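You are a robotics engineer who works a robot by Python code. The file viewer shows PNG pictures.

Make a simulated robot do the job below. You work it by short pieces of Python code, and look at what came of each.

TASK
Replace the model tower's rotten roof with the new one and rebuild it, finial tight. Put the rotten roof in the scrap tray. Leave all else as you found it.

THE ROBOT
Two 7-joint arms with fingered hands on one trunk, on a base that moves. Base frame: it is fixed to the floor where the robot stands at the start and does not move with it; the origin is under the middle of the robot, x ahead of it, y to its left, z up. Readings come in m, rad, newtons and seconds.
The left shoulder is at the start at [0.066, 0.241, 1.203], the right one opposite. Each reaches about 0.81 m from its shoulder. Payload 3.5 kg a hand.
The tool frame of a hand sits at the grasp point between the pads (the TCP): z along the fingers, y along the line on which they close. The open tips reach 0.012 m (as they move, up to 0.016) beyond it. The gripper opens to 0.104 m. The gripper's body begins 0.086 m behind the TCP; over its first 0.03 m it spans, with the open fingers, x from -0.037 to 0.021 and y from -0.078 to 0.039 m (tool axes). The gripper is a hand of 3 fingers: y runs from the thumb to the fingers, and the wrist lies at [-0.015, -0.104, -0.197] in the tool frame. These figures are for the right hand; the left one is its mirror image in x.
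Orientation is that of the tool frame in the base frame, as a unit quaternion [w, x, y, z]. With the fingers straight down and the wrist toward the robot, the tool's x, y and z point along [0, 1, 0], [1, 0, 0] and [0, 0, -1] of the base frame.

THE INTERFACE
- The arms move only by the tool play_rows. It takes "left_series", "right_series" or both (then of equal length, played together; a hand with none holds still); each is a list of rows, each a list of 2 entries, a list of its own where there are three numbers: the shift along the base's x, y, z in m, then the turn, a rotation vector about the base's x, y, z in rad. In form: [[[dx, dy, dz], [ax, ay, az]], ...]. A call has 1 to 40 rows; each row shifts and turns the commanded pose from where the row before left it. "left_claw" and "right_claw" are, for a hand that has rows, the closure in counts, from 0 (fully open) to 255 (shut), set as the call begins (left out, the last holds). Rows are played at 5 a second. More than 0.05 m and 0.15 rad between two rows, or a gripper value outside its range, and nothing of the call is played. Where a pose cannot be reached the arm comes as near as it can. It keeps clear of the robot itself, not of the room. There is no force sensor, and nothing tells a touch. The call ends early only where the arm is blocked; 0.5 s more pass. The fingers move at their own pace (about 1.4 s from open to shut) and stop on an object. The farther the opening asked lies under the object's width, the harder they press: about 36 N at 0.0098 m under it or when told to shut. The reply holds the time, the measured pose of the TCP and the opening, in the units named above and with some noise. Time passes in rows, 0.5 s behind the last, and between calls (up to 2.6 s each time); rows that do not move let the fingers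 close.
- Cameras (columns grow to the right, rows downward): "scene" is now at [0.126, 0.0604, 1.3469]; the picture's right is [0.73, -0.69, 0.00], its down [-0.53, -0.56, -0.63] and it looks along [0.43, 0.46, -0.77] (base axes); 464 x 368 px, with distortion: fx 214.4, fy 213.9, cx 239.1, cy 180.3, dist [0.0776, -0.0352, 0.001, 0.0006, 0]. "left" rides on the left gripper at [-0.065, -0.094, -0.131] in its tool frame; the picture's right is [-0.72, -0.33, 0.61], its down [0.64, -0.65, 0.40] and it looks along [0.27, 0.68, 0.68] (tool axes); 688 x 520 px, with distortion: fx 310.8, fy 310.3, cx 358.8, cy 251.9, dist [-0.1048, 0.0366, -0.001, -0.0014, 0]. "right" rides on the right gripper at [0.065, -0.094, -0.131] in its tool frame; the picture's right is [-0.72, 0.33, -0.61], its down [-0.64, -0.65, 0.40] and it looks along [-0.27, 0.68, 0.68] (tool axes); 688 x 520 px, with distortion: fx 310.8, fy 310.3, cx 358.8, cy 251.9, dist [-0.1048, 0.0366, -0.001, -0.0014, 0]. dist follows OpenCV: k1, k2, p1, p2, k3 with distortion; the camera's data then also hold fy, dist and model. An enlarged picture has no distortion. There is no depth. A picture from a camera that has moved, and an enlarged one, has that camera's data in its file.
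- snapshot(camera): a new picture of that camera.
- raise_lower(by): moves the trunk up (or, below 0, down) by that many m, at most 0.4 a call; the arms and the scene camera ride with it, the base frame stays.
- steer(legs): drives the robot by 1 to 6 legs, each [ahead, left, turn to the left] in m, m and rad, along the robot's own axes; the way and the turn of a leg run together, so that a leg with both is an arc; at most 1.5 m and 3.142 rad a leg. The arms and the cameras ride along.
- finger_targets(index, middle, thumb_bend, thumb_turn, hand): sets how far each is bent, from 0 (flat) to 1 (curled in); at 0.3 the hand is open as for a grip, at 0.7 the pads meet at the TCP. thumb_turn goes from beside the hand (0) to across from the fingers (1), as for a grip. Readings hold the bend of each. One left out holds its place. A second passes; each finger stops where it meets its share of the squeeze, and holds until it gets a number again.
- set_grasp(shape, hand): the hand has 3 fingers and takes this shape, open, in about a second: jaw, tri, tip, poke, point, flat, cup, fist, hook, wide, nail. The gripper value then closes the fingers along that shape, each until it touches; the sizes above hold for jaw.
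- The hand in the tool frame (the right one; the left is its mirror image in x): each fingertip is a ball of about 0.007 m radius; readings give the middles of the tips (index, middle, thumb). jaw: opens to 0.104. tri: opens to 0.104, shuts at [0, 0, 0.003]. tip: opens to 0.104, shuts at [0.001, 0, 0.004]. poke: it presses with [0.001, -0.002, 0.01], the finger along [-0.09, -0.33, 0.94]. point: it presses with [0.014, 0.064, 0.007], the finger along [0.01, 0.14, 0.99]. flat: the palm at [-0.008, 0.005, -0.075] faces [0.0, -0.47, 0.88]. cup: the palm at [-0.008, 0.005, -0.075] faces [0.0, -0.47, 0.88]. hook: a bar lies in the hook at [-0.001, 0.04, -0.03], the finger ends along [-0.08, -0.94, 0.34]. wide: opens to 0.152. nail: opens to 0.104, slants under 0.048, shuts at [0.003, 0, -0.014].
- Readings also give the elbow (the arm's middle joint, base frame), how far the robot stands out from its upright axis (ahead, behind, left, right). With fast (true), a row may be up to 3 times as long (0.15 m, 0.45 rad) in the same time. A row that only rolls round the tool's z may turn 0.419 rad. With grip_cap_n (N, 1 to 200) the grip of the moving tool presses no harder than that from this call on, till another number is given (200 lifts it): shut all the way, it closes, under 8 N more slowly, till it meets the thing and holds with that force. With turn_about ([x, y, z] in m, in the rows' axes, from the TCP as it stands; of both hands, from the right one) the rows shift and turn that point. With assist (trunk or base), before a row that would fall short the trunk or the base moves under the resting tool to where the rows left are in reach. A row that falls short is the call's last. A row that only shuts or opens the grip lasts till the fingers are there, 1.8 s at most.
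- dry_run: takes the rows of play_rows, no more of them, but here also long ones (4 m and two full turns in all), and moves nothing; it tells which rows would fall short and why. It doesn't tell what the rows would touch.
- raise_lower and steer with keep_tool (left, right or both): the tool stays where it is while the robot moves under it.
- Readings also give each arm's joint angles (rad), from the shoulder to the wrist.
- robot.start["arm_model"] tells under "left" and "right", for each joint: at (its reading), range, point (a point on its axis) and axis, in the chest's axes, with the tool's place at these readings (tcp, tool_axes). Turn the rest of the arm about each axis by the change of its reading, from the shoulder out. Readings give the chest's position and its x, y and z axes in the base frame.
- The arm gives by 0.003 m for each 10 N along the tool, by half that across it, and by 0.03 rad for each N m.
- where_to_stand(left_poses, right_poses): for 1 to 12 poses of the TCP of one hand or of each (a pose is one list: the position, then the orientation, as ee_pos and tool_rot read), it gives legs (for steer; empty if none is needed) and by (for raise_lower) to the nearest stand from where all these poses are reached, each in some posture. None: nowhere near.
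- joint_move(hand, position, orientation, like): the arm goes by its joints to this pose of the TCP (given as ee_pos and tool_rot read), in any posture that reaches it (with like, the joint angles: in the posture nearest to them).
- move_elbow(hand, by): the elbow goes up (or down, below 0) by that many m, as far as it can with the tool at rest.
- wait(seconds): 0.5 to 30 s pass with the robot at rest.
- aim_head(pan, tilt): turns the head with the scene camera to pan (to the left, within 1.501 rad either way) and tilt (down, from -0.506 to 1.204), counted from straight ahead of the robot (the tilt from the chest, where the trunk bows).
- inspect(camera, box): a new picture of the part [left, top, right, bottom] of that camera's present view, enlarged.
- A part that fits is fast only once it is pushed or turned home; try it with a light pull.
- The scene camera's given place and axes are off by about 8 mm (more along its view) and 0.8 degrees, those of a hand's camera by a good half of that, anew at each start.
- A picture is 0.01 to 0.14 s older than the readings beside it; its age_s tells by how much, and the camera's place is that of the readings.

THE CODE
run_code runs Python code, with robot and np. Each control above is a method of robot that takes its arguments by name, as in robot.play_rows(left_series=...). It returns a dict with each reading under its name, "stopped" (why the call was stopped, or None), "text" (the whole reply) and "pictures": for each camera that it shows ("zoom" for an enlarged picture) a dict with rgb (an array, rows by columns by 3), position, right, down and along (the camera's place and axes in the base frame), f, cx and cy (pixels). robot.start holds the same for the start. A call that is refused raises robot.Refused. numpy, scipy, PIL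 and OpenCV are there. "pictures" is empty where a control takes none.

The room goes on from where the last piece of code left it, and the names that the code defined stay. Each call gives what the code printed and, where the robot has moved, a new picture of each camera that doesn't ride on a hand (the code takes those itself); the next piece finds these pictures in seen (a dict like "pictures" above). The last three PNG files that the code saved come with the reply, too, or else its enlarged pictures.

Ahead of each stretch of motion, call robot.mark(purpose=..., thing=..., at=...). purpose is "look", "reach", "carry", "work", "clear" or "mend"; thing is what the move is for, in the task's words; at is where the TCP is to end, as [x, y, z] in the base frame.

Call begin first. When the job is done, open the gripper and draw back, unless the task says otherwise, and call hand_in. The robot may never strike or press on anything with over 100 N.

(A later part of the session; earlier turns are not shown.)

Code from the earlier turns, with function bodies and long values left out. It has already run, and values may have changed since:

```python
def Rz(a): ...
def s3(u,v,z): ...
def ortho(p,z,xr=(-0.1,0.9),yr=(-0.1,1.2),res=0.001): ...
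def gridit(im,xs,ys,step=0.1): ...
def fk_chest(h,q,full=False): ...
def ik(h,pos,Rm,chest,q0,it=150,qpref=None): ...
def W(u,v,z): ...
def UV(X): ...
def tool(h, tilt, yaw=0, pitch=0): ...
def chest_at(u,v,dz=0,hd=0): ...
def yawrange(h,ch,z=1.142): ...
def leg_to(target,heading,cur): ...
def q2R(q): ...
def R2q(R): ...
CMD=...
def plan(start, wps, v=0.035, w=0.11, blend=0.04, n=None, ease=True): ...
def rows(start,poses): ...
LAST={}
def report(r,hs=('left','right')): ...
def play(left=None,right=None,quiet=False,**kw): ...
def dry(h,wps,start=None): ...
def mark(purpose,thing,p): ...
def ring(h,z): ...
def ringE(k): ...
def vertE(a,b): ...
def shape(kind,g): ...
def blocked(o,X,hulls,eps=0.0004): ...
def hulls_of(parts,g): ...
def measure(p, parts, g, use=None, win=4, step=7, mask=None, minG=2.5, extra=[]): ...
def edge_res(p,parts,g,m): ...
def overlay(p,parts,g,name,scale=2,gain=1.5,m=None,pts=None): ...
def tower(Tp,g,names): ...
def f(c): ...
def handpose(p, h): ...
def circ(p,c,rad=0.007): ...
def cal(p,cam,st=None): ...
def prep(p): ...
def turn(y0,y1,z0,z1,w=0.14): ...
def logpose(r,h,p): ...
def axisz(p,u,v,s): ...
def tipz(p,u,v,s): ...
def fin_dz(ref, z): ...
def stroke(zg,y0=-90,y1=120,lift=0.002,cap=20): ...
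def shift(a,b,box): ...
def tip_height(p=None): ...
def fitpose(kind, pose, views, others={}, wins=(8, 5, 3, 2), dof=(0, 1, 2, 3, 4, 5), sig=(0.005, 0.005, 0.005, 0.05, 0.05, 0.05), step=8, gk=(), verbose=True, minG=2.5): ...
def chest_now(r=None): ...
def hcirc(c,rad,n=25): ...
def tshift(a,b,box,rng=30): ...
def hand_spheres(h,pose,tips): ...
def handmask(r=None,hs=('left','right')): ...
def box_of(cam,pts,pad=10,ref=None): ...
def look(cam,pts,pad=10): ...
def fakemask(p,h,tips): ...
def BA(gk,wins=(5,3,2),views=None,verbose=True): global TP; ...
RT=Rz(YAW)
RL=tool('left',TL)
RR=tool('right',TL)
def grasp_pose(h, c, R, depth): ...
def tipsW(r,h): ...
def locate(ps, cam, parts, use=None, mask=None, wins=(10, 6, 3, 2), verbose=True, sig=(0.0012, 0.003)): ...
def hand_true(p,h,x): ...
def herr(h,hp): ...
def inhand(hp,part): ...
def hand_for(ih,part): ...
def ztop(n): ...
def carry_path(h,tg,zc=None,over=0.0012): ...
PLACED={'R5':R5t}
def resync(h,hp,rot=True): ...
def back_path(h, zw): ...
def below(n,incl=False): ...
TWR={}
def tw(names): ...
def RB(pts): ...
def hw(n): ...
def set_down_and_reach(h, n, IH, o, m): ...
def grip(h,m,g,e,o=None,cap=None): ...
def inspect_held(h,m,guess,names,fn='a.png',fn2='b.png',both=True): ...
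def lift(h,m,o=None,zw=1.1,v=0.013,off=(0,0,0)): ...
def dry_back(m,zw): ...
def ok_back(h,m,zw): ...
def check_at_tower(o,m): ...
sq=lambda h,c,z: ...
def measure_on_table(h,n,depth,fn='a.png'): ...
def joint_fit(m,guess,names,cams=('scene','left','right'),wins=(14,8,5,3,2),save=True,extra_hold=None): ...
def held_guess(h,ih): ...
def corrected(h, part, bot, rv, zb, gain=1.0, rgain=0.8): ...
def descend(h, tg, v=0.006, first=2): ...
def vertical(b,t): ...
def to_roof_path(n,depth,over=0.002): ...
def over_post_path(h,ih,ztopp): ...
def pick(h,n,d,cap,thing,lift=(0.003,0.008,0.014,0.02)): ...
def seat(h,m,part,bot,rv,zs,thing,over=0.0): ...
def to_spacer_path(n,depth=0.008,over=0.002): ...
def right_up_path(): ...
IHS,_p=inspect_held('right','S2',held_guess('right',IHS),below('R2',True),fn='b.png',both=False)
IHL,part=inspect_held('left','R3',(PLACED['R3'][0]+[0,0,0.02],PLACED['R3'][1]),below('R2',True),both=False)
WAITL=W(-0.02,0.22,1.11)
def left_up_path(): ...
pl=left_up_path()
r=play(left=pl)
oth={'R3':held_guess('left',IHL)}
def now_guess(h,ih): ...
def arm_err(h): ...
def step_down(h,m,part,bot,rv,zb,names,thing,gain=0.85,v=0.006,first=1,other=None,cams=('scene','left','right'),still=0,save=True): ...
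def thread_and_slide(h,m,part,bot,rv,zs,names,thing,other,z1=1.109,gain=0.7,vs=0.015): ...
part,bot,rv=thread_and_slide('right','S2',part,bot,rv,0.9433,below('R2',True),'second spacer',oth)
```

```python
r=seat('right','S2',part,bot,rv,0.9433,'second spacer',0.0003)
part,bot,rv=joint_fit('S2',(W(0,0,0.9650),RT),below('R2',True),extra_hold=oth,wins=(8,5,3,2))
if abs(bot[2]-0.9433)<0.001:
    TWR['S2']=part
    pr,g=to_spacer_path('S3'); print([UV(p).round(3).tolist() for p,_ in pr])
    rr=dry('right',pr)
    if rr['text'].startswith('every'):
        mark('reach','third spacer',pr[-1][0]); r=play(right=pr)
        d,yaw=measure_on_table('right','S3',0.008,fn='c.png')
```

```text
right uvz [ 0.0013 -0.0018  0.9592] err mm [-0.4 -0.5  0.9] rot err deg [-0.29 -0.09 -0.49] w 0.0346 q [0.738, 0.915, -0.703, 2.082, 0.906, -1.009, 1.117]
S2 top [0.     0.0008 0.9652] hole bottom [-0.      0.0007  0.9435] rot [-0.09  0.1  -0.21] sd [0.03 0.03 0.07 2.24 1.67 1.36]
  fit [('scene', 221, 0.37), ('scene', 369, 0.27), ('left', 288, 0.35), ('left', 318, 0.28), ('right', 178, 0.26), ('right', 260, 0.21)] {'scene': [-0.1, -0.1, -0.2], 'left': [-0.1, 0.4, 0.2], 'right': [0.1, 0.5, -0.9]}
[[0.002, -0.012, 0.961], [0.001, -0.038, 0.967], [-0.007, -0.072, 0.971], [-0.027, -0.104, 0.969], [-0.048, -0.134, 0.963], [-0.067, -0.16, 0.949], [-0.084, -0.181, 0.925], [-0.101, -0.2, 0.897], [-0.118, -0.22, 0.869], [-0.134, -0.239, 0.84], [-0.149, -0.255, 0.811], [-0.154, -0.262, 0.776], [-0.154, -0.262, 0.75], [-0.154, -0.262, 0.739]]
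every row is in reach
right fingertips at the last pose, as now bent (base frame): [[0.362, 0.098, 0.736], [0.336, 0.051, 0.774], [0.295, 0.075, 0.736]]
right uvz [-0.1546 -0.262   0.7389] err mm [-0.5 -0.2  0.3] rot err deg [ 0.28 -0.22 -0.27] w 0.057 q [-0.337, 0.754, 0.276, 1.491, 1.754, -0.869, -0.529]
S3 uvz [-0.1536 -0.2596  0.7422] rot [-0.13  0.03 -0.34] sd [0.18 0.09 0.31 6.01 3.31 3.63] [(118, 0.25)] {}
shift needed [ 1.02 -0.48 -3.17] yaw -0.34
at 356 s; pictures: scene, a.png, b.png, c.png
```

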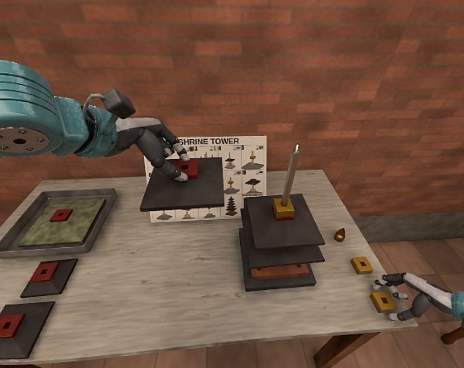

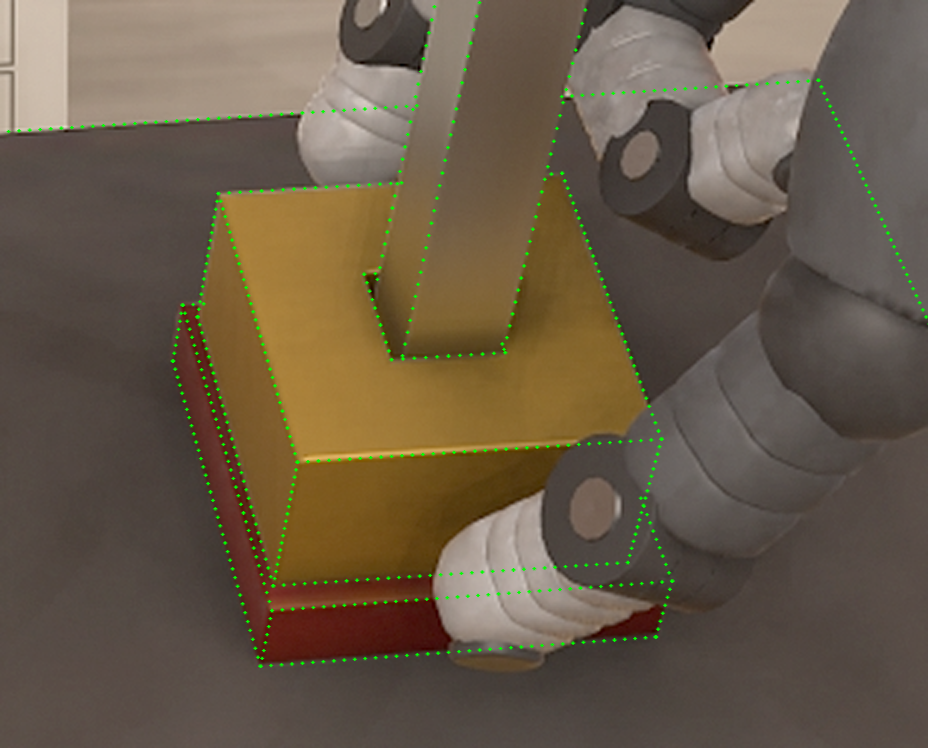

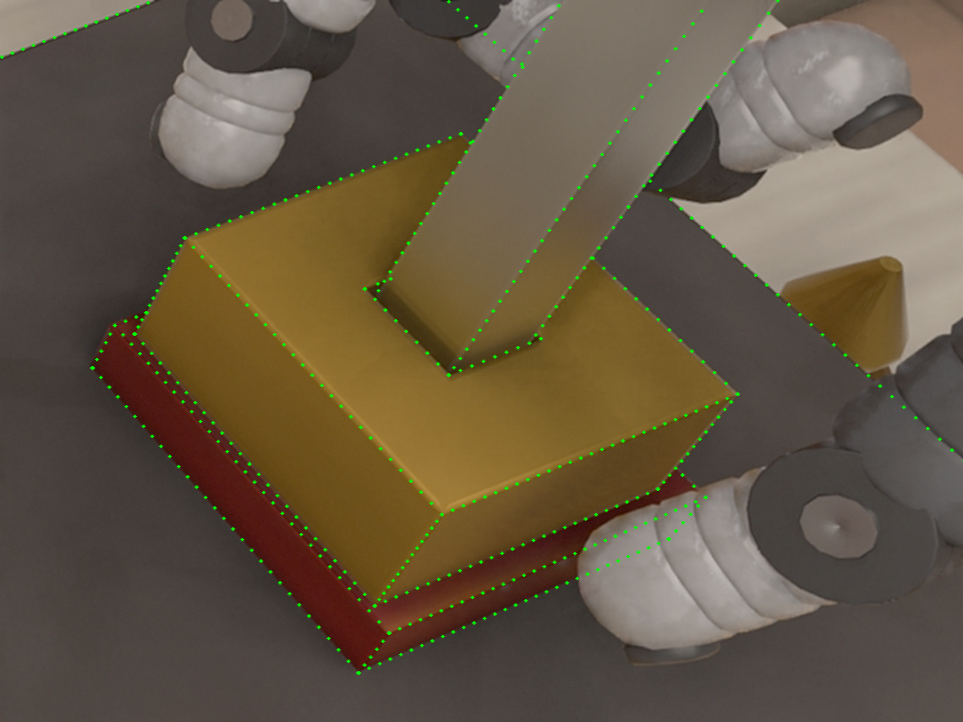

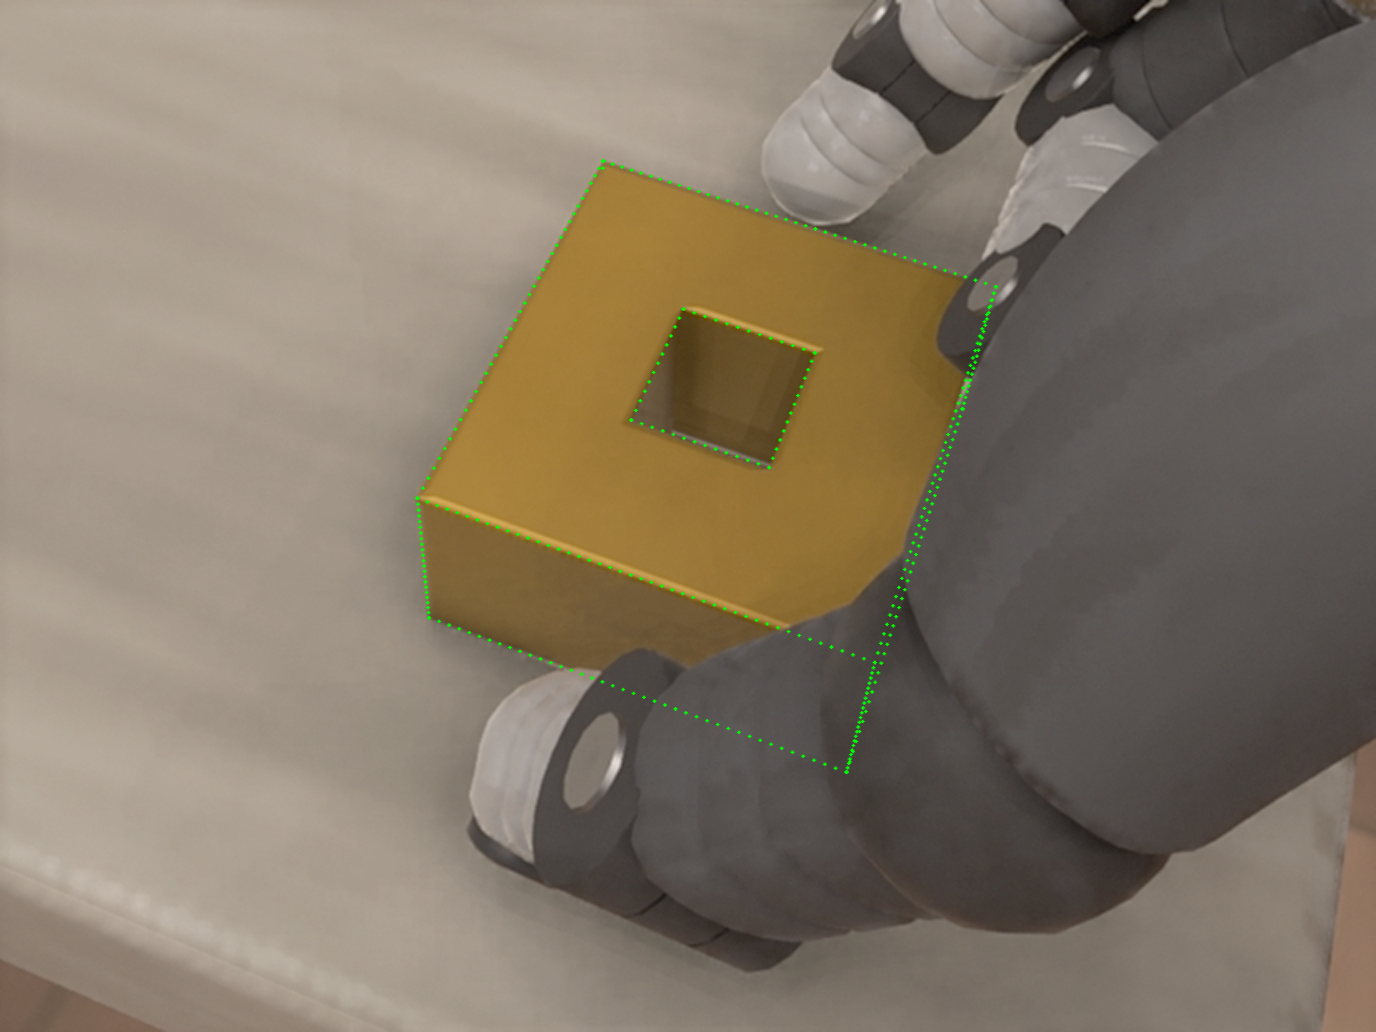

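```python
g=pick('right','S3',d,15,'third spacer')
IHS,part=inspect_held('right','S3',(np.r_[PLACED['S3'][0][:2],0.7617],PLACED['S3'][1]),below('S2',True),both=False)
IHL,part=inspect_held('left','R3',now_guess('left',IHL),below('S2',True),fn='b.png',both=False)
pl,tg=over_post_path('left',IHL,1.185); pr=right_up_path()
print([UV(p).round(3).tolist() for p,_ in pl]); print([UV(p).round(3).tolist() for p,_ in pr]); a=dry('left',pl); b=dry('right',pr+[(W(0,-0.1,1.17),RR),(W(0,0,1.165),RR),(W(0,0,1.02),RR)])
if a['text'].startswith('every') and b['text'].startswith('every') and 0.03<LAST['r']['right_grip_width']<0.042:
    mark('carry','third roof',tg[0]); r=play(left=pl+[pl[-1]],right=pr)
    oth={'S3':now_guess('right',IHS)}
    part,bot,rv=joint_fit('R3',now_guess('left',IHL),below('S2',True),extra_hold=oth)
```

```text
right uvz [-0.1534 -0.2634  0.7363] err mm [-0.3 -1.1  0.9] rot err deg [ 0.2  -0.06 -0.48] w 0.0375 q [-0.321, 0.75, 0.267, 1.47, 1.754, -0.873, -0.539]
right uvz [-0.1533 -0.2636  0.7552] err mm [-0.1 -1.4 -0.2] rot err deg [ 0.05 -0.04 -0.47] w 0.0374 q [-0.365, 0.78, 0.304, 1.539, 1.751, -0.871, -0.478]
S3 uvz [-0.152  -0.2613  0.7606] rot [-0.71 -0.19 -0.49] sd [0.2  0.11 0.34 6.78 3.83 3.41] [(110, 0.15)] {}
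in hand [-0.   2.7  4.9]
R3 uvz [-0.0218  0.2182  1.1115] rot [ 0.32 -0.23 -0.57] sd [0.06 0.09 0.13 2.05 1.98 0.8 ] [(226, 0.26)] {}
in hand [-0.8 -1.  -0.3]
[[-0.019, 0.214, 1.117], [-0.018, 0.202, 1.132], [-0.016, 0.183, 1.154], [-0.014, 0.164, 1.174], [-0.011, 0.142, 1.187], [-0.009, 0.115, 1.191], [-0.007, 0.087, 1.19], [-0.004, 0.058, 1.188], [-0.002, 0.03, 1.187], [0.0, 0.01, 1.186], [0.001, 0.001, 1.185]]
[[-0.153, -0.264, 0.767], [-0.153, -0.267, 0.793], [-0.148, -0.267, 0.829], [-0.135, -0.259, 0.862], [-0.118, -0.249, 0.895], [-0.102, -0.239, 0.927], [-0.085, -0.229, 0.96], [-0.069, -0.22, 0.992], [-0.053, -0.21, 1.025], [-0.036, -0.2, 1.057], [-0.025, -0.193, 1.08], [-0.02, -0.19, 1.09]]
every row is in reach
left fingertips at the last pose, as now bent (base frame): [[0.423, 0.389, 1.183], [0.383, 0.421, 1.23], [0.369, 0.372, 1.184]]
every row is in reach
right fingertips at the last pose, as now bent (base frame): [[0.419, 0.391, 1.018], [0.407, 0.342, 1.065], [0.37, 0.375, 1.018]]
left uvz [0.0003 0.0011 1.1868] err mm [-0.5  0.   1.5] rot err deg [-0.05 -0.32  0.04] w 0.0407 q [1.803, 0.07, -1.248, 1.599, 1.026, -1.337, 1.749]
right uvz [-0.0195 -0.1891  1.0913] err mm [0.5 0.9 1.3] rot err deg [ 0.23  0.09 -0.43] w 0.0374 q [-0.283, 1.648, 0.485, 1.888, 1.967, -0.805, 0.454]
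R3 top [ 0.     -0.0006  1.1861] hole bottom [-0.     -0.0006  1.1461] rot [-0.01  0.09 -0.05] sd [0.1  0.09 0.11 0.94 0.7  0.85]
  fit [('scene', 275, 0.24), ('scene', 416, 0.24), ('left', 230, 0.17), ('left', 181, 0.19), ('right', 254, 0.23), ('right', 533, 0.37)] {'scene': [-0.1, -0.2, -0.3], 'left': [1.0, 0.3, 0.3], 'right': [0.2, 1.0, -1.5]}
at 362 s; pictures: scene, a.png, b.png, c.png
```

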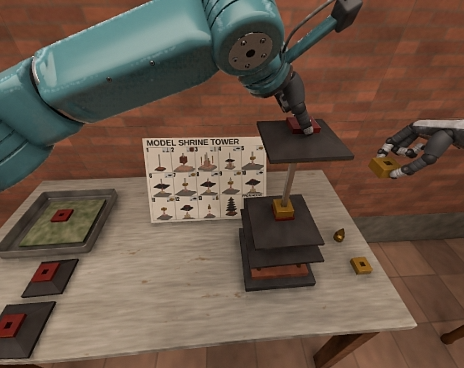

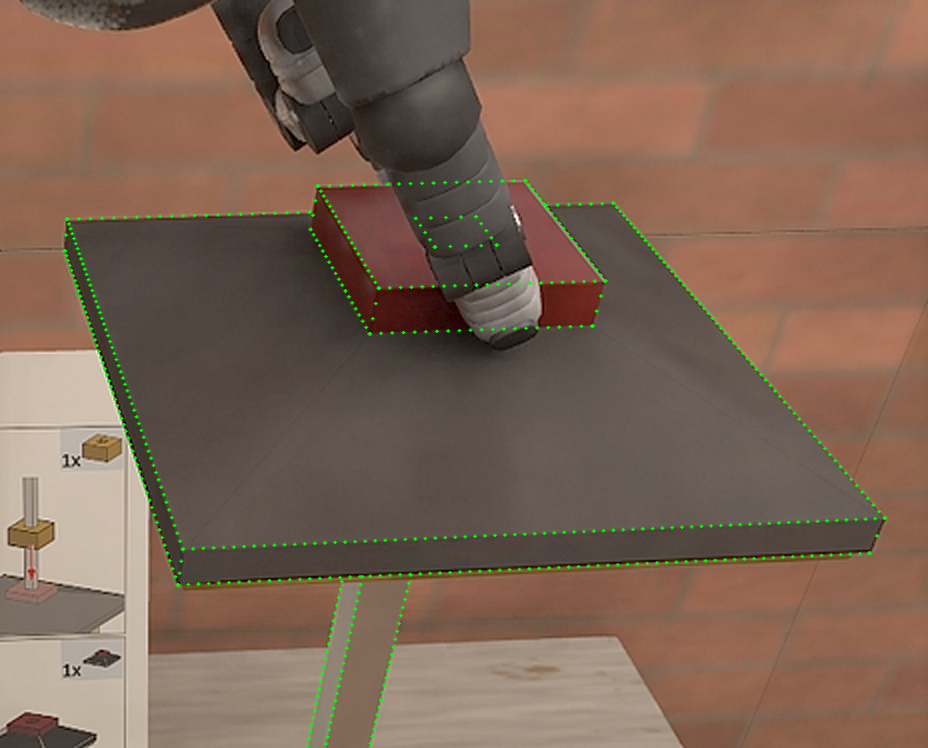

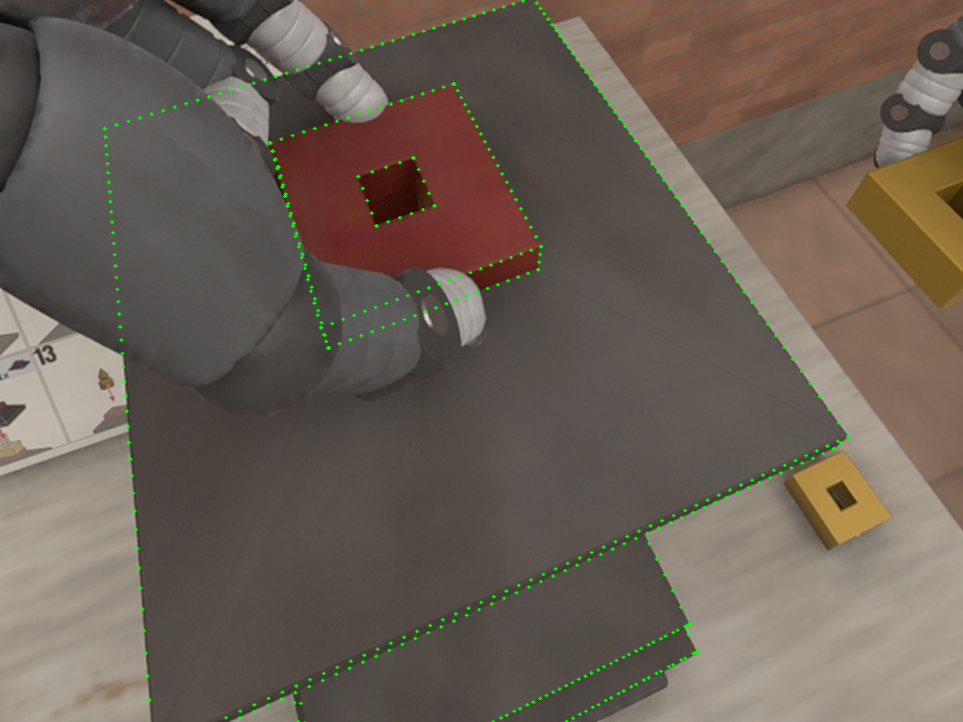

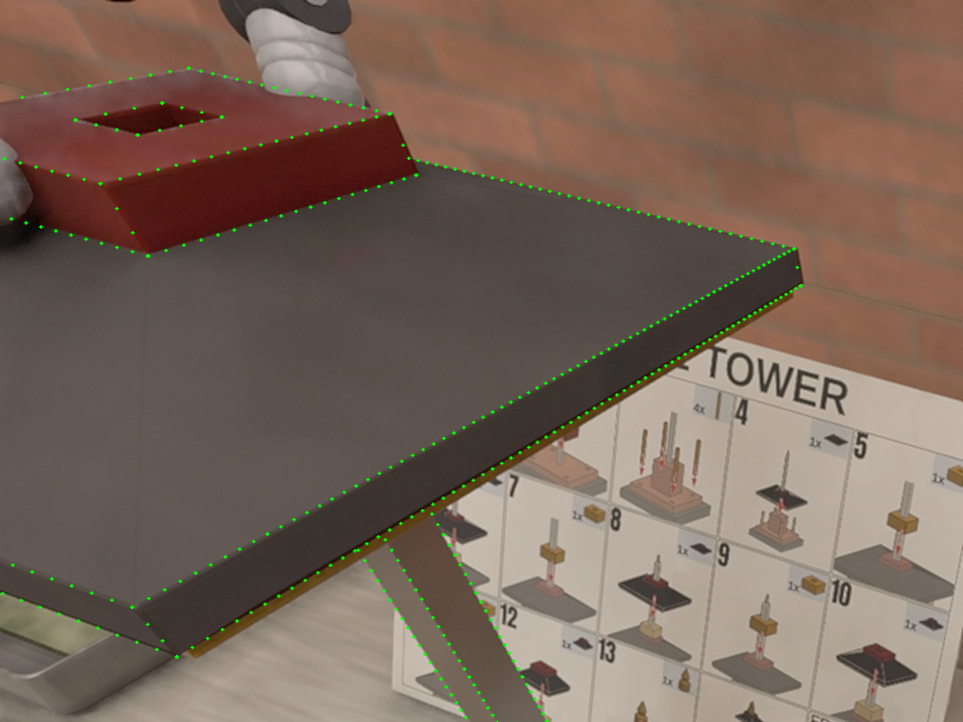

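```python
part,bot,rv=step_down('left','R3',part,bot,rv,1.127,below('S2',True),'third roof',gain=0.8,other=oth)
if np.abs(bot[:2]).max()<0.002 and abs(bot[2]-1.127)<0.002:
    part,bot,rv=thread_and_slide('left','R3',part,bot,rv,0.9652,below('S2',True),'third roof',oth,z1=1.108,gain=0.85,vs=0.014)
```

```text
left uvz [0.0001 0.0027 1.1674] err mm [-0.6  1.2  1.2] rot err deg [-0.05 -0.25  0.  ] w 0.0407 q [1.766, 0.084, -1.269, 1.632, 0.99, -1.325, 1.77]
R3 top [-0.0003  0.0005  1.1674] hole bottom [-0.0004  0.0005  1.1274] rot [-0.01  0.07 -0.04] sd [0.1  0.09 0.11 0.99 0.73 0.82]
  fit [('scene', 278, 0.25), ('scene', 421, 0.25), ('left', 233, 0.16), ('left', 195, 0.18), ('right', 309, 0.28), ('right', 551, 0.4)] {'scene': [0.0, -0.2, -0.3], 'left': [1.4, -0.0, 0.2], 'right': [0.2, 0.8, -1.5]}
left uvz [-0.      0.001   1.1473] err mm [-1.  -0.1  0.5] rot err deg [-0.06 -0.19 -0.03] w 0.0407 q [1.726, 0.093, -1.293, 1.662, 0.944, -1.309, 1.794]
R3 top [-0.0014  0.0001  1.1475] hole bottom [-0.0012 -0.      1.1075] rot [-0.24 -0.16 -0.01] sd [0.1  0.09 0.1  0.97 0.78 0.8 ]
  fit [('scene', 304, 0.26), ('scene', 445, 0.26), ('left', 249, 0.13), ('left', 224, 0.23), ('right', 360, 0.39), ('right', 574, 0.37)] {'scene': [-0.0, -0.1, -0.3], 'left': [0.7, 0.3, 0.3], 'right': [0.2, 0.9, -1.6]}
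left uvz [0.0022 0.0007 1.011 ] err mm [ 0.6 -0.3  2. ] rot err deg [-0.35 -0.43 -0.17] w 0.0399 q [1.501, 0.124, -1.494, 1.695, 0.665, -1.14, 1.909]
R3 top [ 0.0004 -0.0009  1.0088] hole bottom [ 0.0004 -0.0001  0.9688] rot [ 1.11 -0.08 -1.02] sd [0.05 0.05 0.13 0.95 0.97 0.6 ]
  fit [('scene', 298, 0.34), ('scene', 416, 0.39), ('left', 303, 0.13), ('left', 305, 0.14), ('right', 457, 0.33), ('right', 573, 0.3)] {'scene': [-0.1, 0.2, -0.0], 'left': [0.1, 0.0, 0.9], 'right': [0.2, 1.4, -0.1]}
at 368 s; pictures: scene, a.png, b.png, c.png
```

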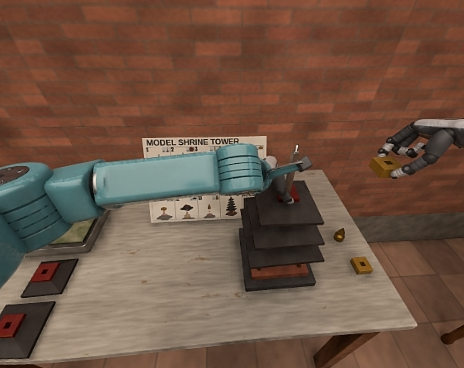

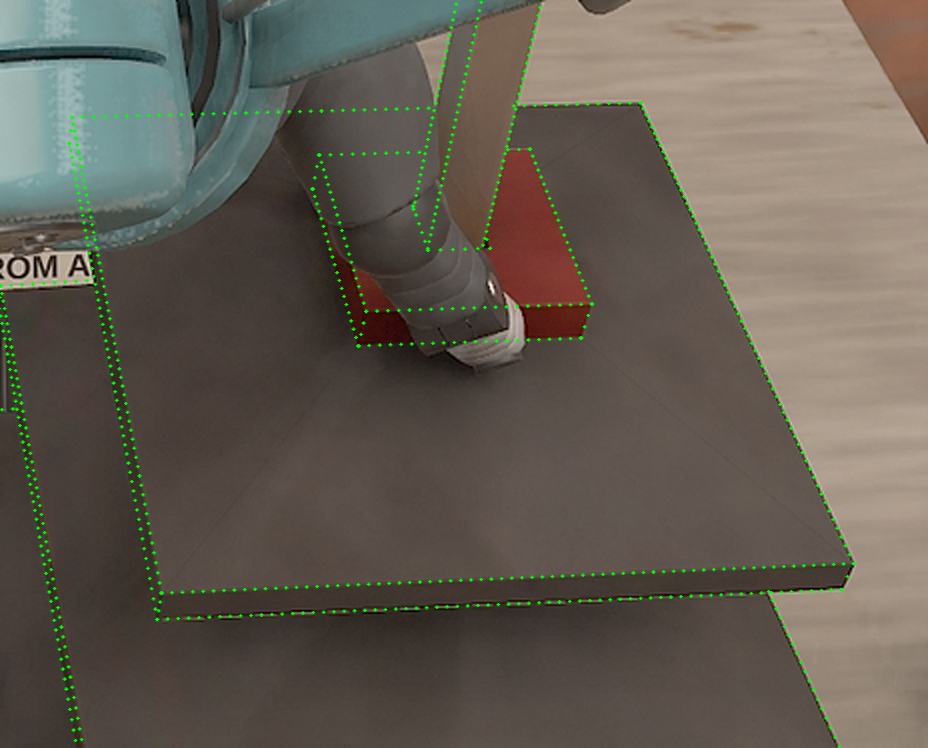

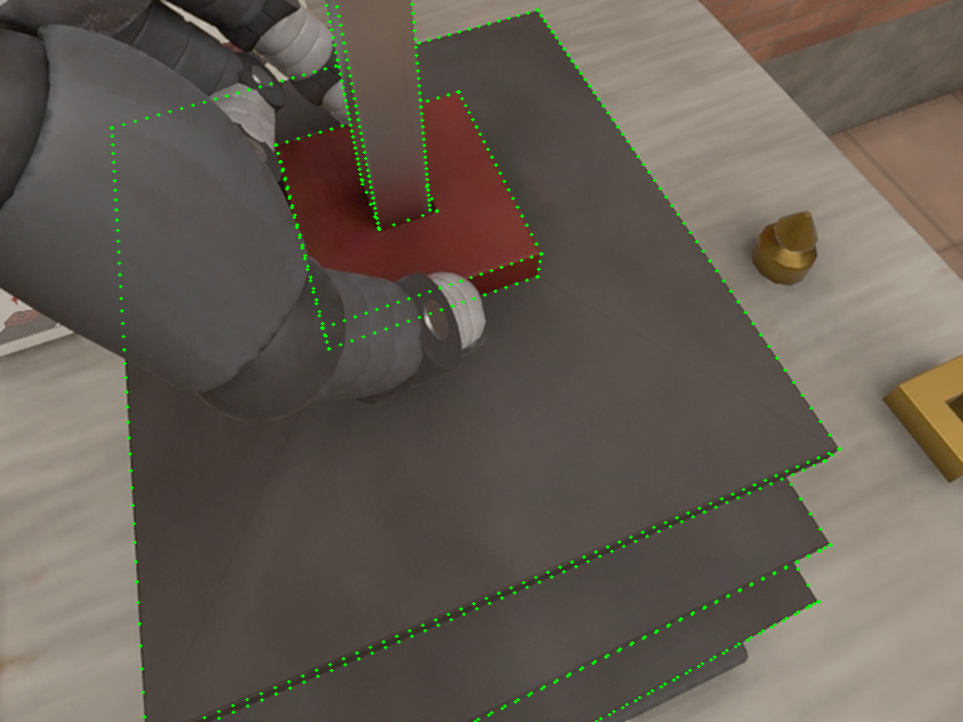

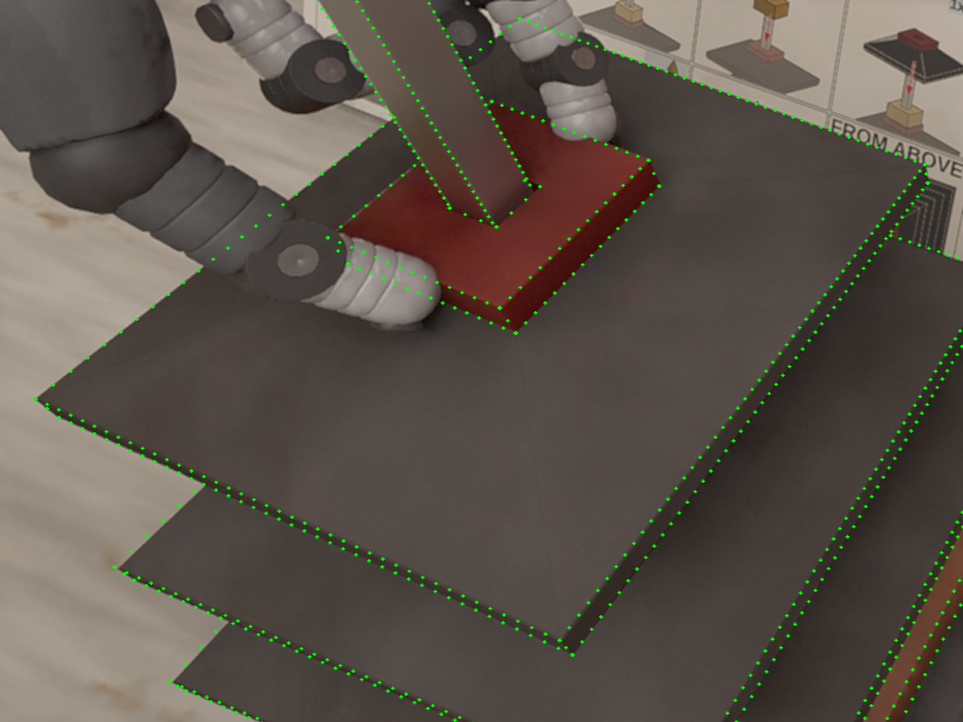

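```python
r=seat('left','R3',part,bot,rv,0.9651,'third roof',0.0)
part,bot,rv=joint_fit('R3',(W(0,0,1.005),RT),below('S2',True),extra_hold=oth,wins=(8,5,3,2))
print('expected top',ztop('R3')); TWR['R3']=part
IHS,_p=inspect_held('right','S3',now_guess('right',IHS),below('R3',True),fn='c.png',both=False)
pl,g=to_roof_path('R4',0.005)
pr,tg=over_post_path('right',IHS,1.168)
print([UV(p).round(3).tolist() for p,_ in pl]); print([UV(p).round(3).tolist() for p,_ in pr])
a=dry('left',pl); b=dry('right',pr)
A=UV(g[0])
c=dry('left',pl+[(g[0]+[0,0,0.09],RL),(W(min(A[0]*0.6,0.0),A[1]*0.5+0.13,1.0),RL),(WAITL,RL),(W(-0.01,0.15,1.19),RL),(W(0,0,1.19),RL),(W(0,0,ztop('R4')),RL)])
```

```text
left uvz [0.0016 0.0013 1.0065] err mm [ 0.2 -0.1  1.2] rot err deg [ 0.3  -0.23 -0.15] w 0.04 q [1.492, 0.124, -1.497, 1.698, 0.653, -1.145, 1.922]
R3 top [ 0.0004 -0.0004  1.0043] hole bottom [ 0.0004 -0.0005  0.9643] rot [-0.1  -0.06 -0.8 ] sd [0.05 0.05 0.13 0.97 0.92 0.59]
  fit [('scene', 295, 0.32), ('scene', 402, 0.34), ('left', 315, 0.14), ('left', 307, 0.16), ('right', 492, 0.31), ('right', 599, 0.3)] {'scene': [-0.1, 0.3, -0.1], 'left': [0.9, 0.4, 0.4], 'right': [0.2, 1.5, 0.1]}
expected top 1.004567537211996
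S3 uvz [-0.0193 -0.1879  1.0968] rot [-1.32 -0.83  0.53] sd [0.2  0.1  0.34 7.03 3.84 3.79] [(110, 0.16)] {}
in hand [0.1 2.6 4.9]
[[0.001, 0.012, 1.009], [-0.0, 0.038, 1.018], [-0.005, 0.075, 1.026], [-0.015, 0.111, 1.022], [-0.027, 0.147, 1.014], [-0.04, 0.183, 1.006], [-0.052, 0.219, 0.998], [-0.065, 0.255, 0.99], [-0.075, 0.291, 0.98], [-0.083, 0.327, 0.967], [-0.089, 0.362, 0.952], [-0.094, 0.398, 0.937], [-0.1, 0.433, 0.921], [-0.105, 0.468, 0.905], [-0.11, 0.504, 0.89], [-0.115, 0.539, 0.874], [-0.12, 0.574, 0.858], [-0.125, 0.61, 0.843], [-0.131, 0.644, 0.827], [-0.133, 0.662, 0.799], [-0.133, 0.663, 0.773], [-0.133, 0.663, 0.761]]
[[-0.019, -0.184, 1.096], [-0.018, -0.17, 1.108], [-0.016, -0.149, 1.127], [-0.015, -0.129, 1.145], [-0.012, -0.107, 1.16], [-0.01, -0.083, 1.167], [-0.007, -0.057, 1.168], [-0.003, -0.03, 1.165], [-0.001, -0.011, 1.164], [-0.0, -0.003, 1.163]]
every row is in reach
left fingertips at the last pose, as now bent (base frame): [[0.108, 0.984, 0.758], [0.055, 1.005, 0.795], [0.031, 0.96, 0.759]]
every row is in reach
right fingertips at the last pose, as now bent (base frame): [[0.42, 0.388, 1.161], [0.408, 0.339, 1.207], [0.372, 0.372, 1.161]]
left hand would fall short: row 27, 28 (row 27: joint 2 at its end (1 is at the shoulder); short by 0.144 m and 0.0 rad; another posture of the arm reaches the last pose; with assist the robot looks for a place from which the rows are in reach)
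left fingertips at the last pose, as now bent (base frame): [[0.436, 0.392, 1.064], [0.383, 0.413, 1.1], [0.358, 0.368, 1.065]]
at 371 s; pictures: scene, a.png, b.png, c.png
```

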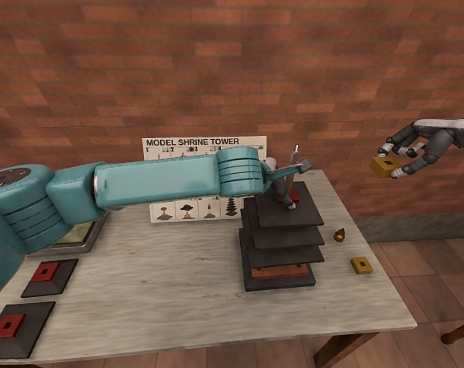

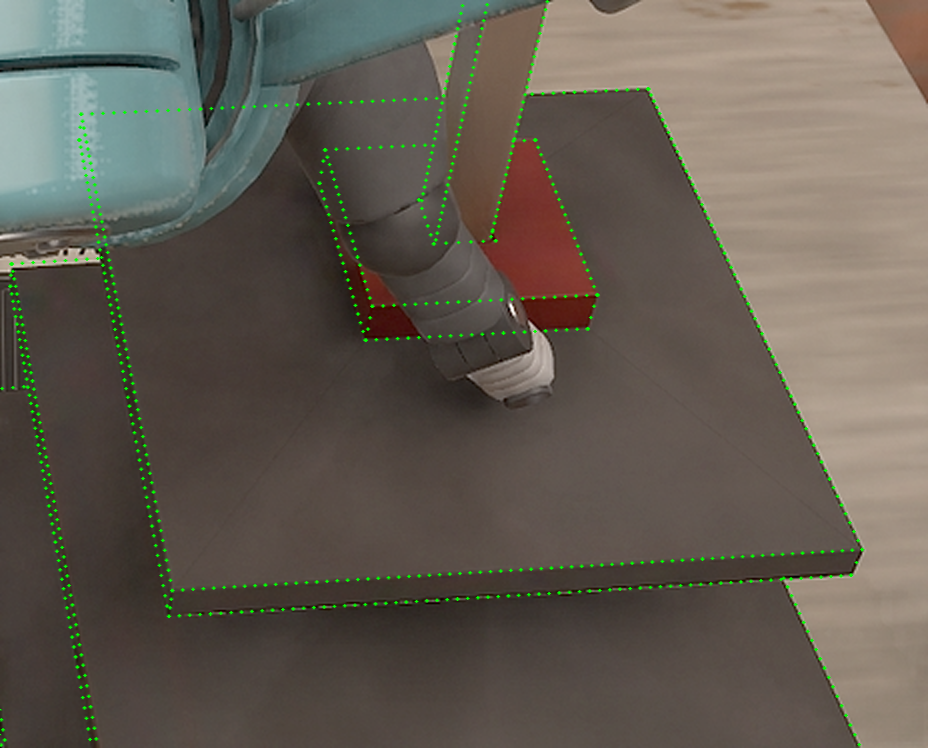

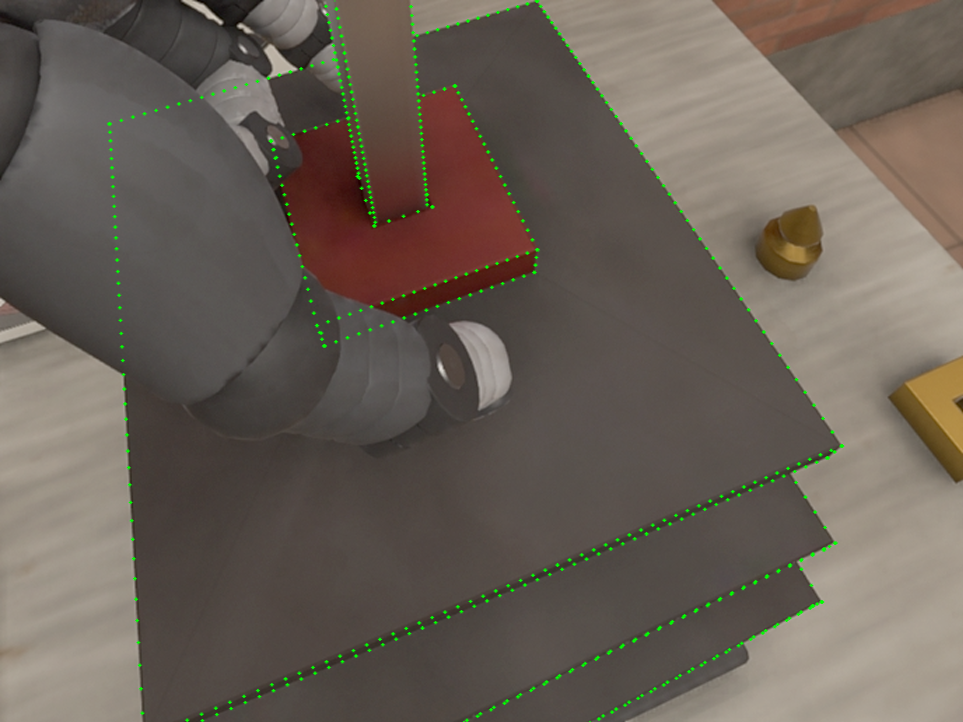

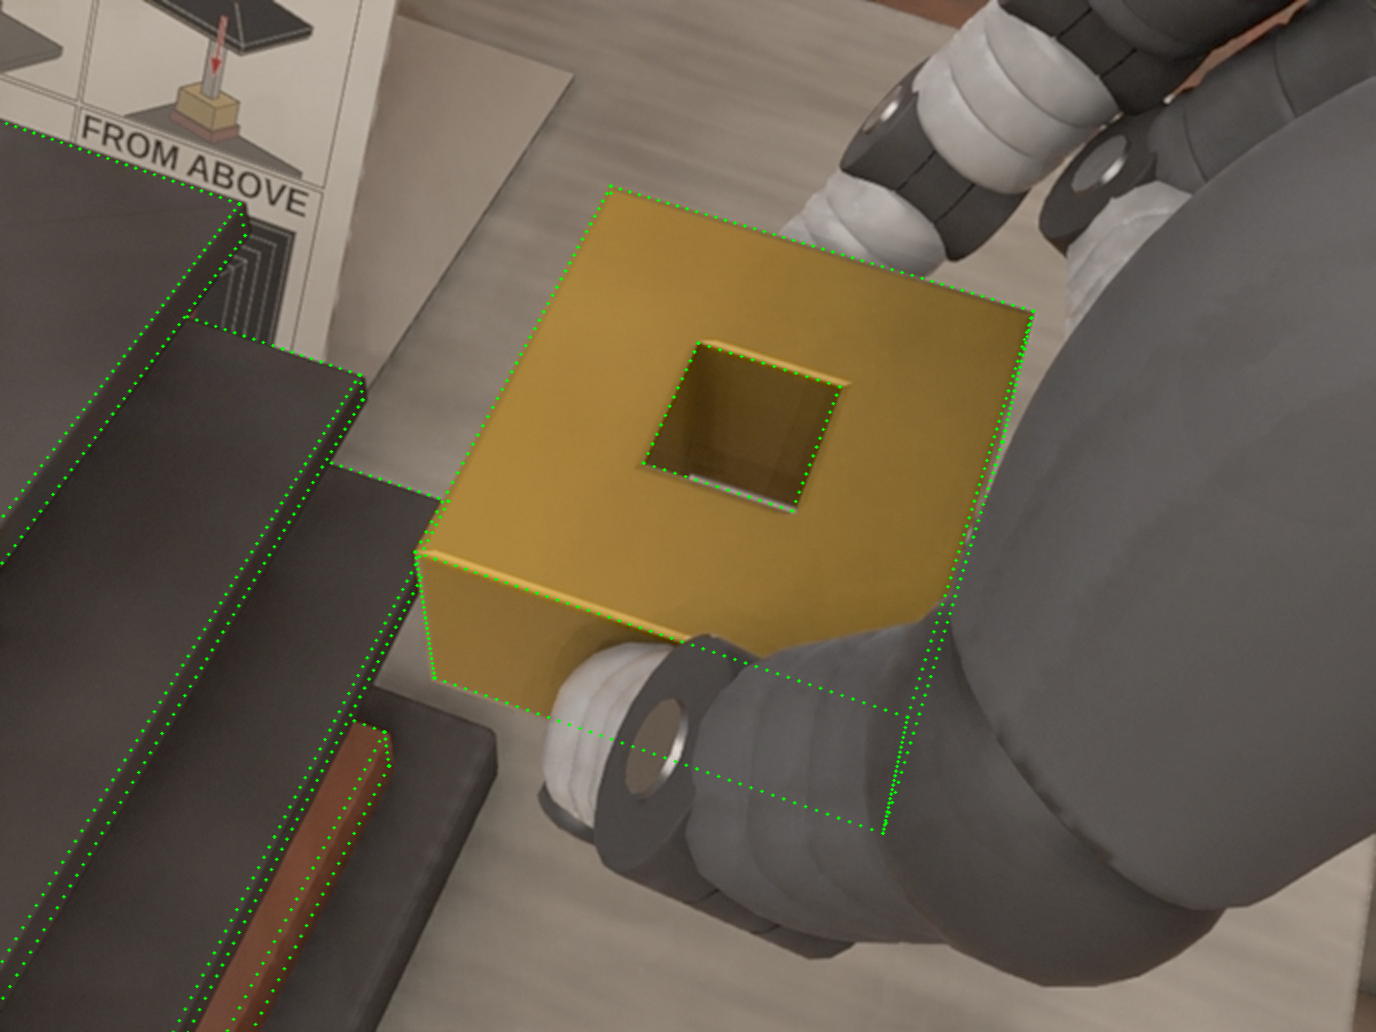

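```python
tail=[(WAITL,RL),(W(-0.01,0.15,1.19),RL),(W(0,0,1.19),RL),(W(0,0,ztop('R4')),RL)]
for name,mid in [('a',[(W(-0.066,0.34,1.0),RL)]),('b',[(W(-0.05,0.34,0.92),RL)]),('c',[(W(-0.03,0.45,0.86),RL),(W(0.0,0.28,0.95),RL)]),('d',[(W(0.0,0.45,0.9),RL),(W(0.02,0.28,1.0),RL)]),('e',[(W(-0.1,0.45,0.86),RL),(W(-0.05,0.26,0.93),RL)]),('f',[(W(-0.066,0.34,1.09),RL)])]:
    r_=robot.dry_run(left_series=rows(CMD['left'],pl+[(g[0]+[0,0,0.07],RL)]+mid+tail)); print(name,r_['text'].split('\n')[0])
print({k:v for k,v in r_.items() if k not in('text','pictures')}.keys())
print([ (j['range']) for j in robot.start['arm_model']['left']['joints']] if 'joints' in robot.start['arm_model']['left'] else robot.start['arm_model']['left'])
```

```text
a every row is in reach
b every row is in reach
c every row is in reach
d every row is in reach
e every row is in reach
f left hand would fall short: row 27, 28 (row 27: joint 2 at its end (1 is at the shoulder); short by 0.145 m and 0.0 rad; another posture of the arm reaches the last pose; with assist the robot looks for a place from which the rows are in reach)
dict_keys(['stopped', 'left hand would fall short', 'left fingertips at the last pose, as now bent (base frame)'])
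{'at': [-0.22986, 0.94981, 1.02189, 2.30593, 1.28788, -1.73172, 0.18082], 'range': [[-1.15192, 2.96706], [-0.40143, 2.56563], [-2.56563, 2.56563], [0.03491, 2.51327], [-2.86234, 2.86234], [-2.00713, 2.00713], [-3.00197, 3.00197]], 'point': [[0.02, 0.1735, 0.0], [0.02, 0.2405, 0.0], [0.008, 0.3141, -0.0513], [-0.0008, 0.5001, -0.1549], [0.0611, 0.5112, -0.0856], [0.1715, 0.4776, 0.0646], [0.2099, 0.4775, 0.0252]], 'axis': [[0.0, -1.0, 0.0], [0.9737, 0.0, -0.2278], [0.1325, -0.8133, 0.5665], [0.734, -0.3035, -0.6075], [-0.5829, 0.1773, -0.7929], [-0.1296, -0.9837, -0.1247], [-0.6983, 0.0013, 0.7158]], 'slides': [False, False, False, False, False, False, False], 'tcp': [0.3001, 0.4622, -0.1178], 'tool_axes': [[0.0009, 1.0, -0.0009], [0.9919, -0.0008, 0.1269], [0.1269, -0.001, -0.9919]]}
at 371 s; pictures: scene
```

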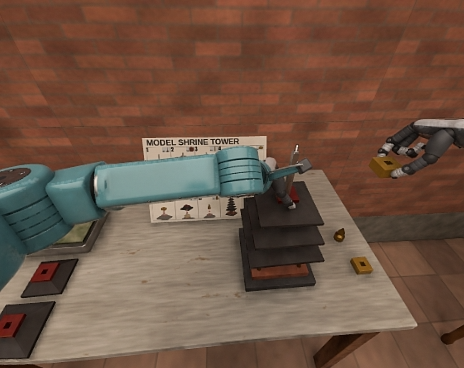

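```python
mark('reach','fourth roof (while the third spacer goes over the post)',pl[-1][0])
r=play(left=pl,right=[CMD['right']]*7+pr)
d,yaw=measure_on_table('left','R4',0.005)
```

```text
left uvz [-0.1315  0.6632  0.7632] err mm [1.8 0.  2.2] rot err deg [ 0.01 -0.06  0.06] w 0.0681 q [-0.105, 0.904, 0.232, 1.101, 1.92, -1.073, -0.716]
right uvz [ 0.0002 -0.004   1.1646] err mm [ 0.4 -1.5  1.5] rot err deg [-0.   -0.08 -0.13] w 0.0365 q [-0.367, 2.257, 0.621, 2.053, 1.894, -0.468, 1.176]
R4 uvz [-0.134   0.6612  0.7618] rot [-0.01  0.06 -0.71] sd [0.07 0.08 0.13 2.23 2.   1.05] [(231, 0.17)] {}
shift needed [-0.34  0.97 -4.3 ] yaw -0.71
at 376 s; pictures: scene, a.png
```

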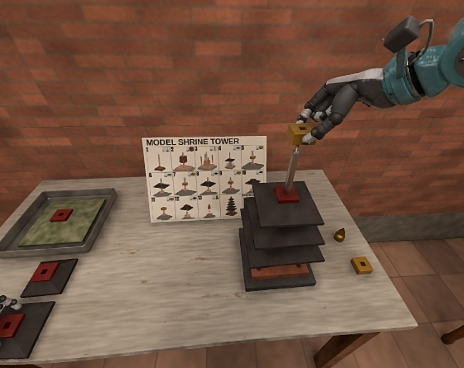

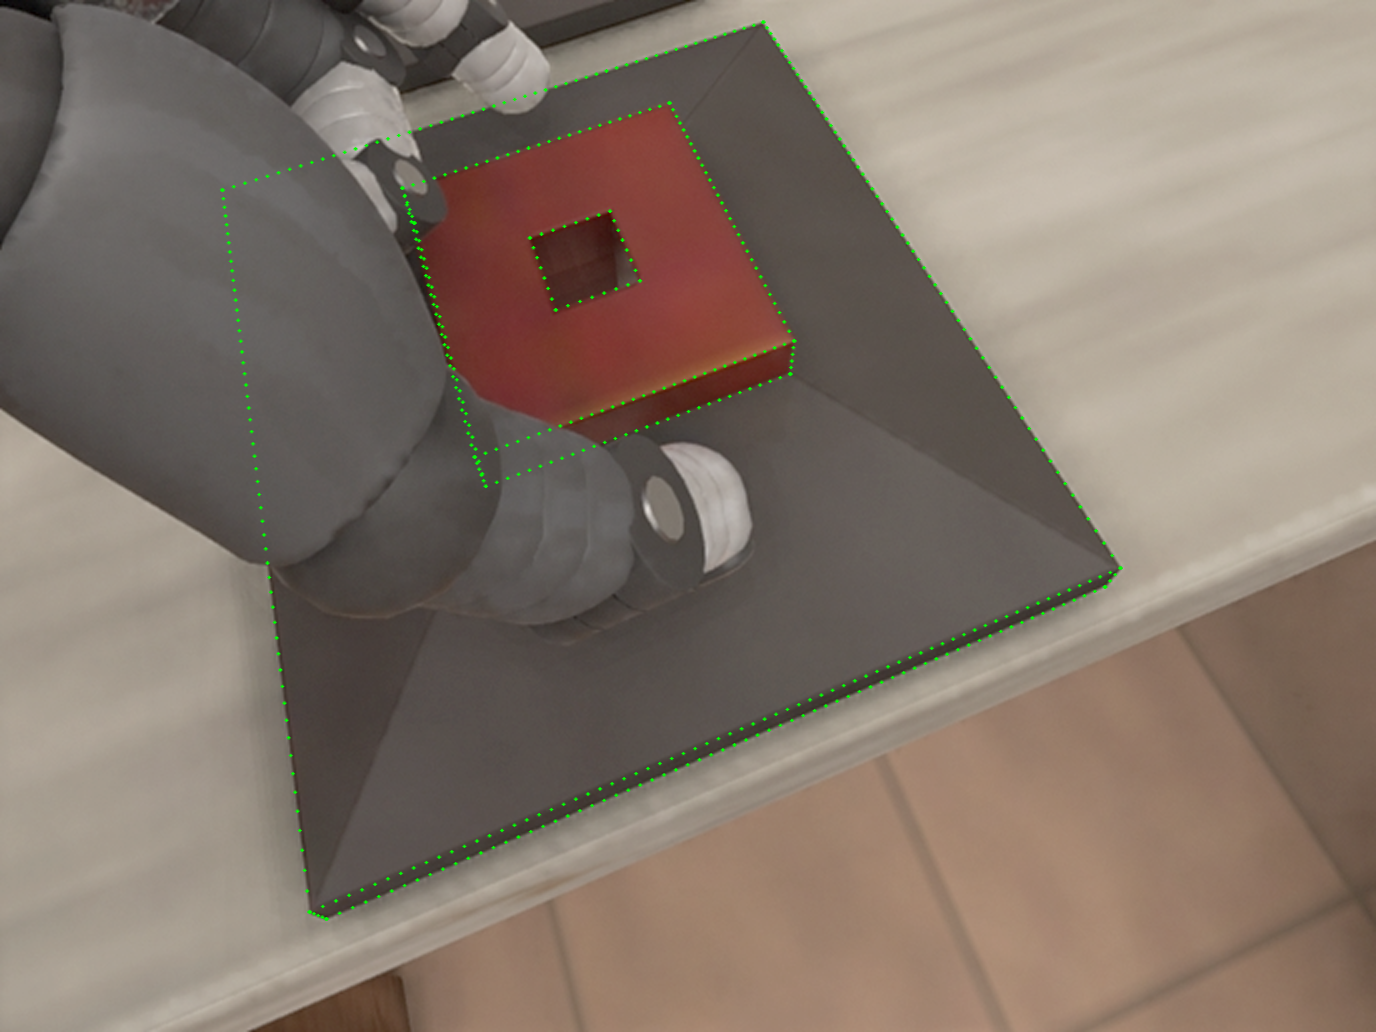

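```python
g=pick('left','R4',d,17,'fourth roof')
IHL,part=inspect_held('left','R4',(PLACED['R4'][0]+[0,0,0.02],PLACED['R4'][1]),below('R3',True),both=False)
WAITL=W(-0.02,0.21,1.11)
def left_up_path():
    a,R=CMD['left']; A=UV(a)
    wps=[(a+[0,0,0.06],R),(W(min(A[0]*0.4,-0.01),0.34,0.93),RL),(WAITL,RL)]
    return plan(CMD['left'],wps,v=0.033,blend=0.08)
pl=left_up_path(); print([UV(p).round(3).tolist() for p,_ in pl])
rr=dry('left',pl+[(W(-0.01,0.15,1.19),RL),(W(0,0,1.19),RL),(W(0,0,ztop('R4')),RL)])
print(LAST['r']['right_elbow'] if 'right_elbow' in LAST['r'] else [k for k in LAST['r']])
```

```text
left uvz [-0.1329  0.6642  0.7574] err mm [0.7 0.  0.7] rot err deg [0.1  0.01 0.04] w 0.0426 q [-0.089, 0.894, 0.225, 1.077, 1.916, -1.077, -0.737]
left uvz [-0.1355  0.6628  0.7779] err mm [-1.9 -1.4  1.2] rot err deg [ 0.19 -0.06  0.13] w 0.0423 q [-0.157, 0.923, 0.271, 1.164, 1.922, -1.068, -0.672]
R4 uvz [-0.1355  0.6617  0.7812] rot [-0.04 -0.07 -1.27] sd [0.07 0.08 0.12 2.04 2.09 1.  ] [(226, 0.18)] {}
in hand [-0.5 -2.5  2.9]
[[-0.134, 0.664, 0.786], [-0.134, 0.664, 0.808], [-0.132, 0.656, 0.833], [-0.126, 0.632, 0.846], [-0.118, 0.602, 0.854], [-0.111, 0.573, 0.863], [-0.104, 0.543, 0.871], [-0.096, 0.514, 0.88], [-0.089, 0.484, 0.888], [-0.082, 0.455, 0.897], [-0.075, 0.425, 0.905], [-0.067, 0.396, 0.915], [-0.061, 0.369, 0.927], [-0.054, 0.344, 0.943], [-0.049, 0.322, 0.962], [-0.044, 0.302, 0.984], [-0.039, 0.283, 1.009], [-0.034, 0.265, 1.034], [-0.029, 0.247, 1.059], [-0.025, 0.228, 1.085], [-0.021, 0.215, 1.102], [-0.02, 0.21, 1.11]]
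every row is in reach
left fingertips at the last pose, as now bent (base frame): [[0.424, 0.387, 1.064], [0.382, 0.42, 1.11], [0.369, 0.371, 1.065]]
[0.1905, -0.0063, 1.3733]
at 380 s; pictures: scene, a.png
```

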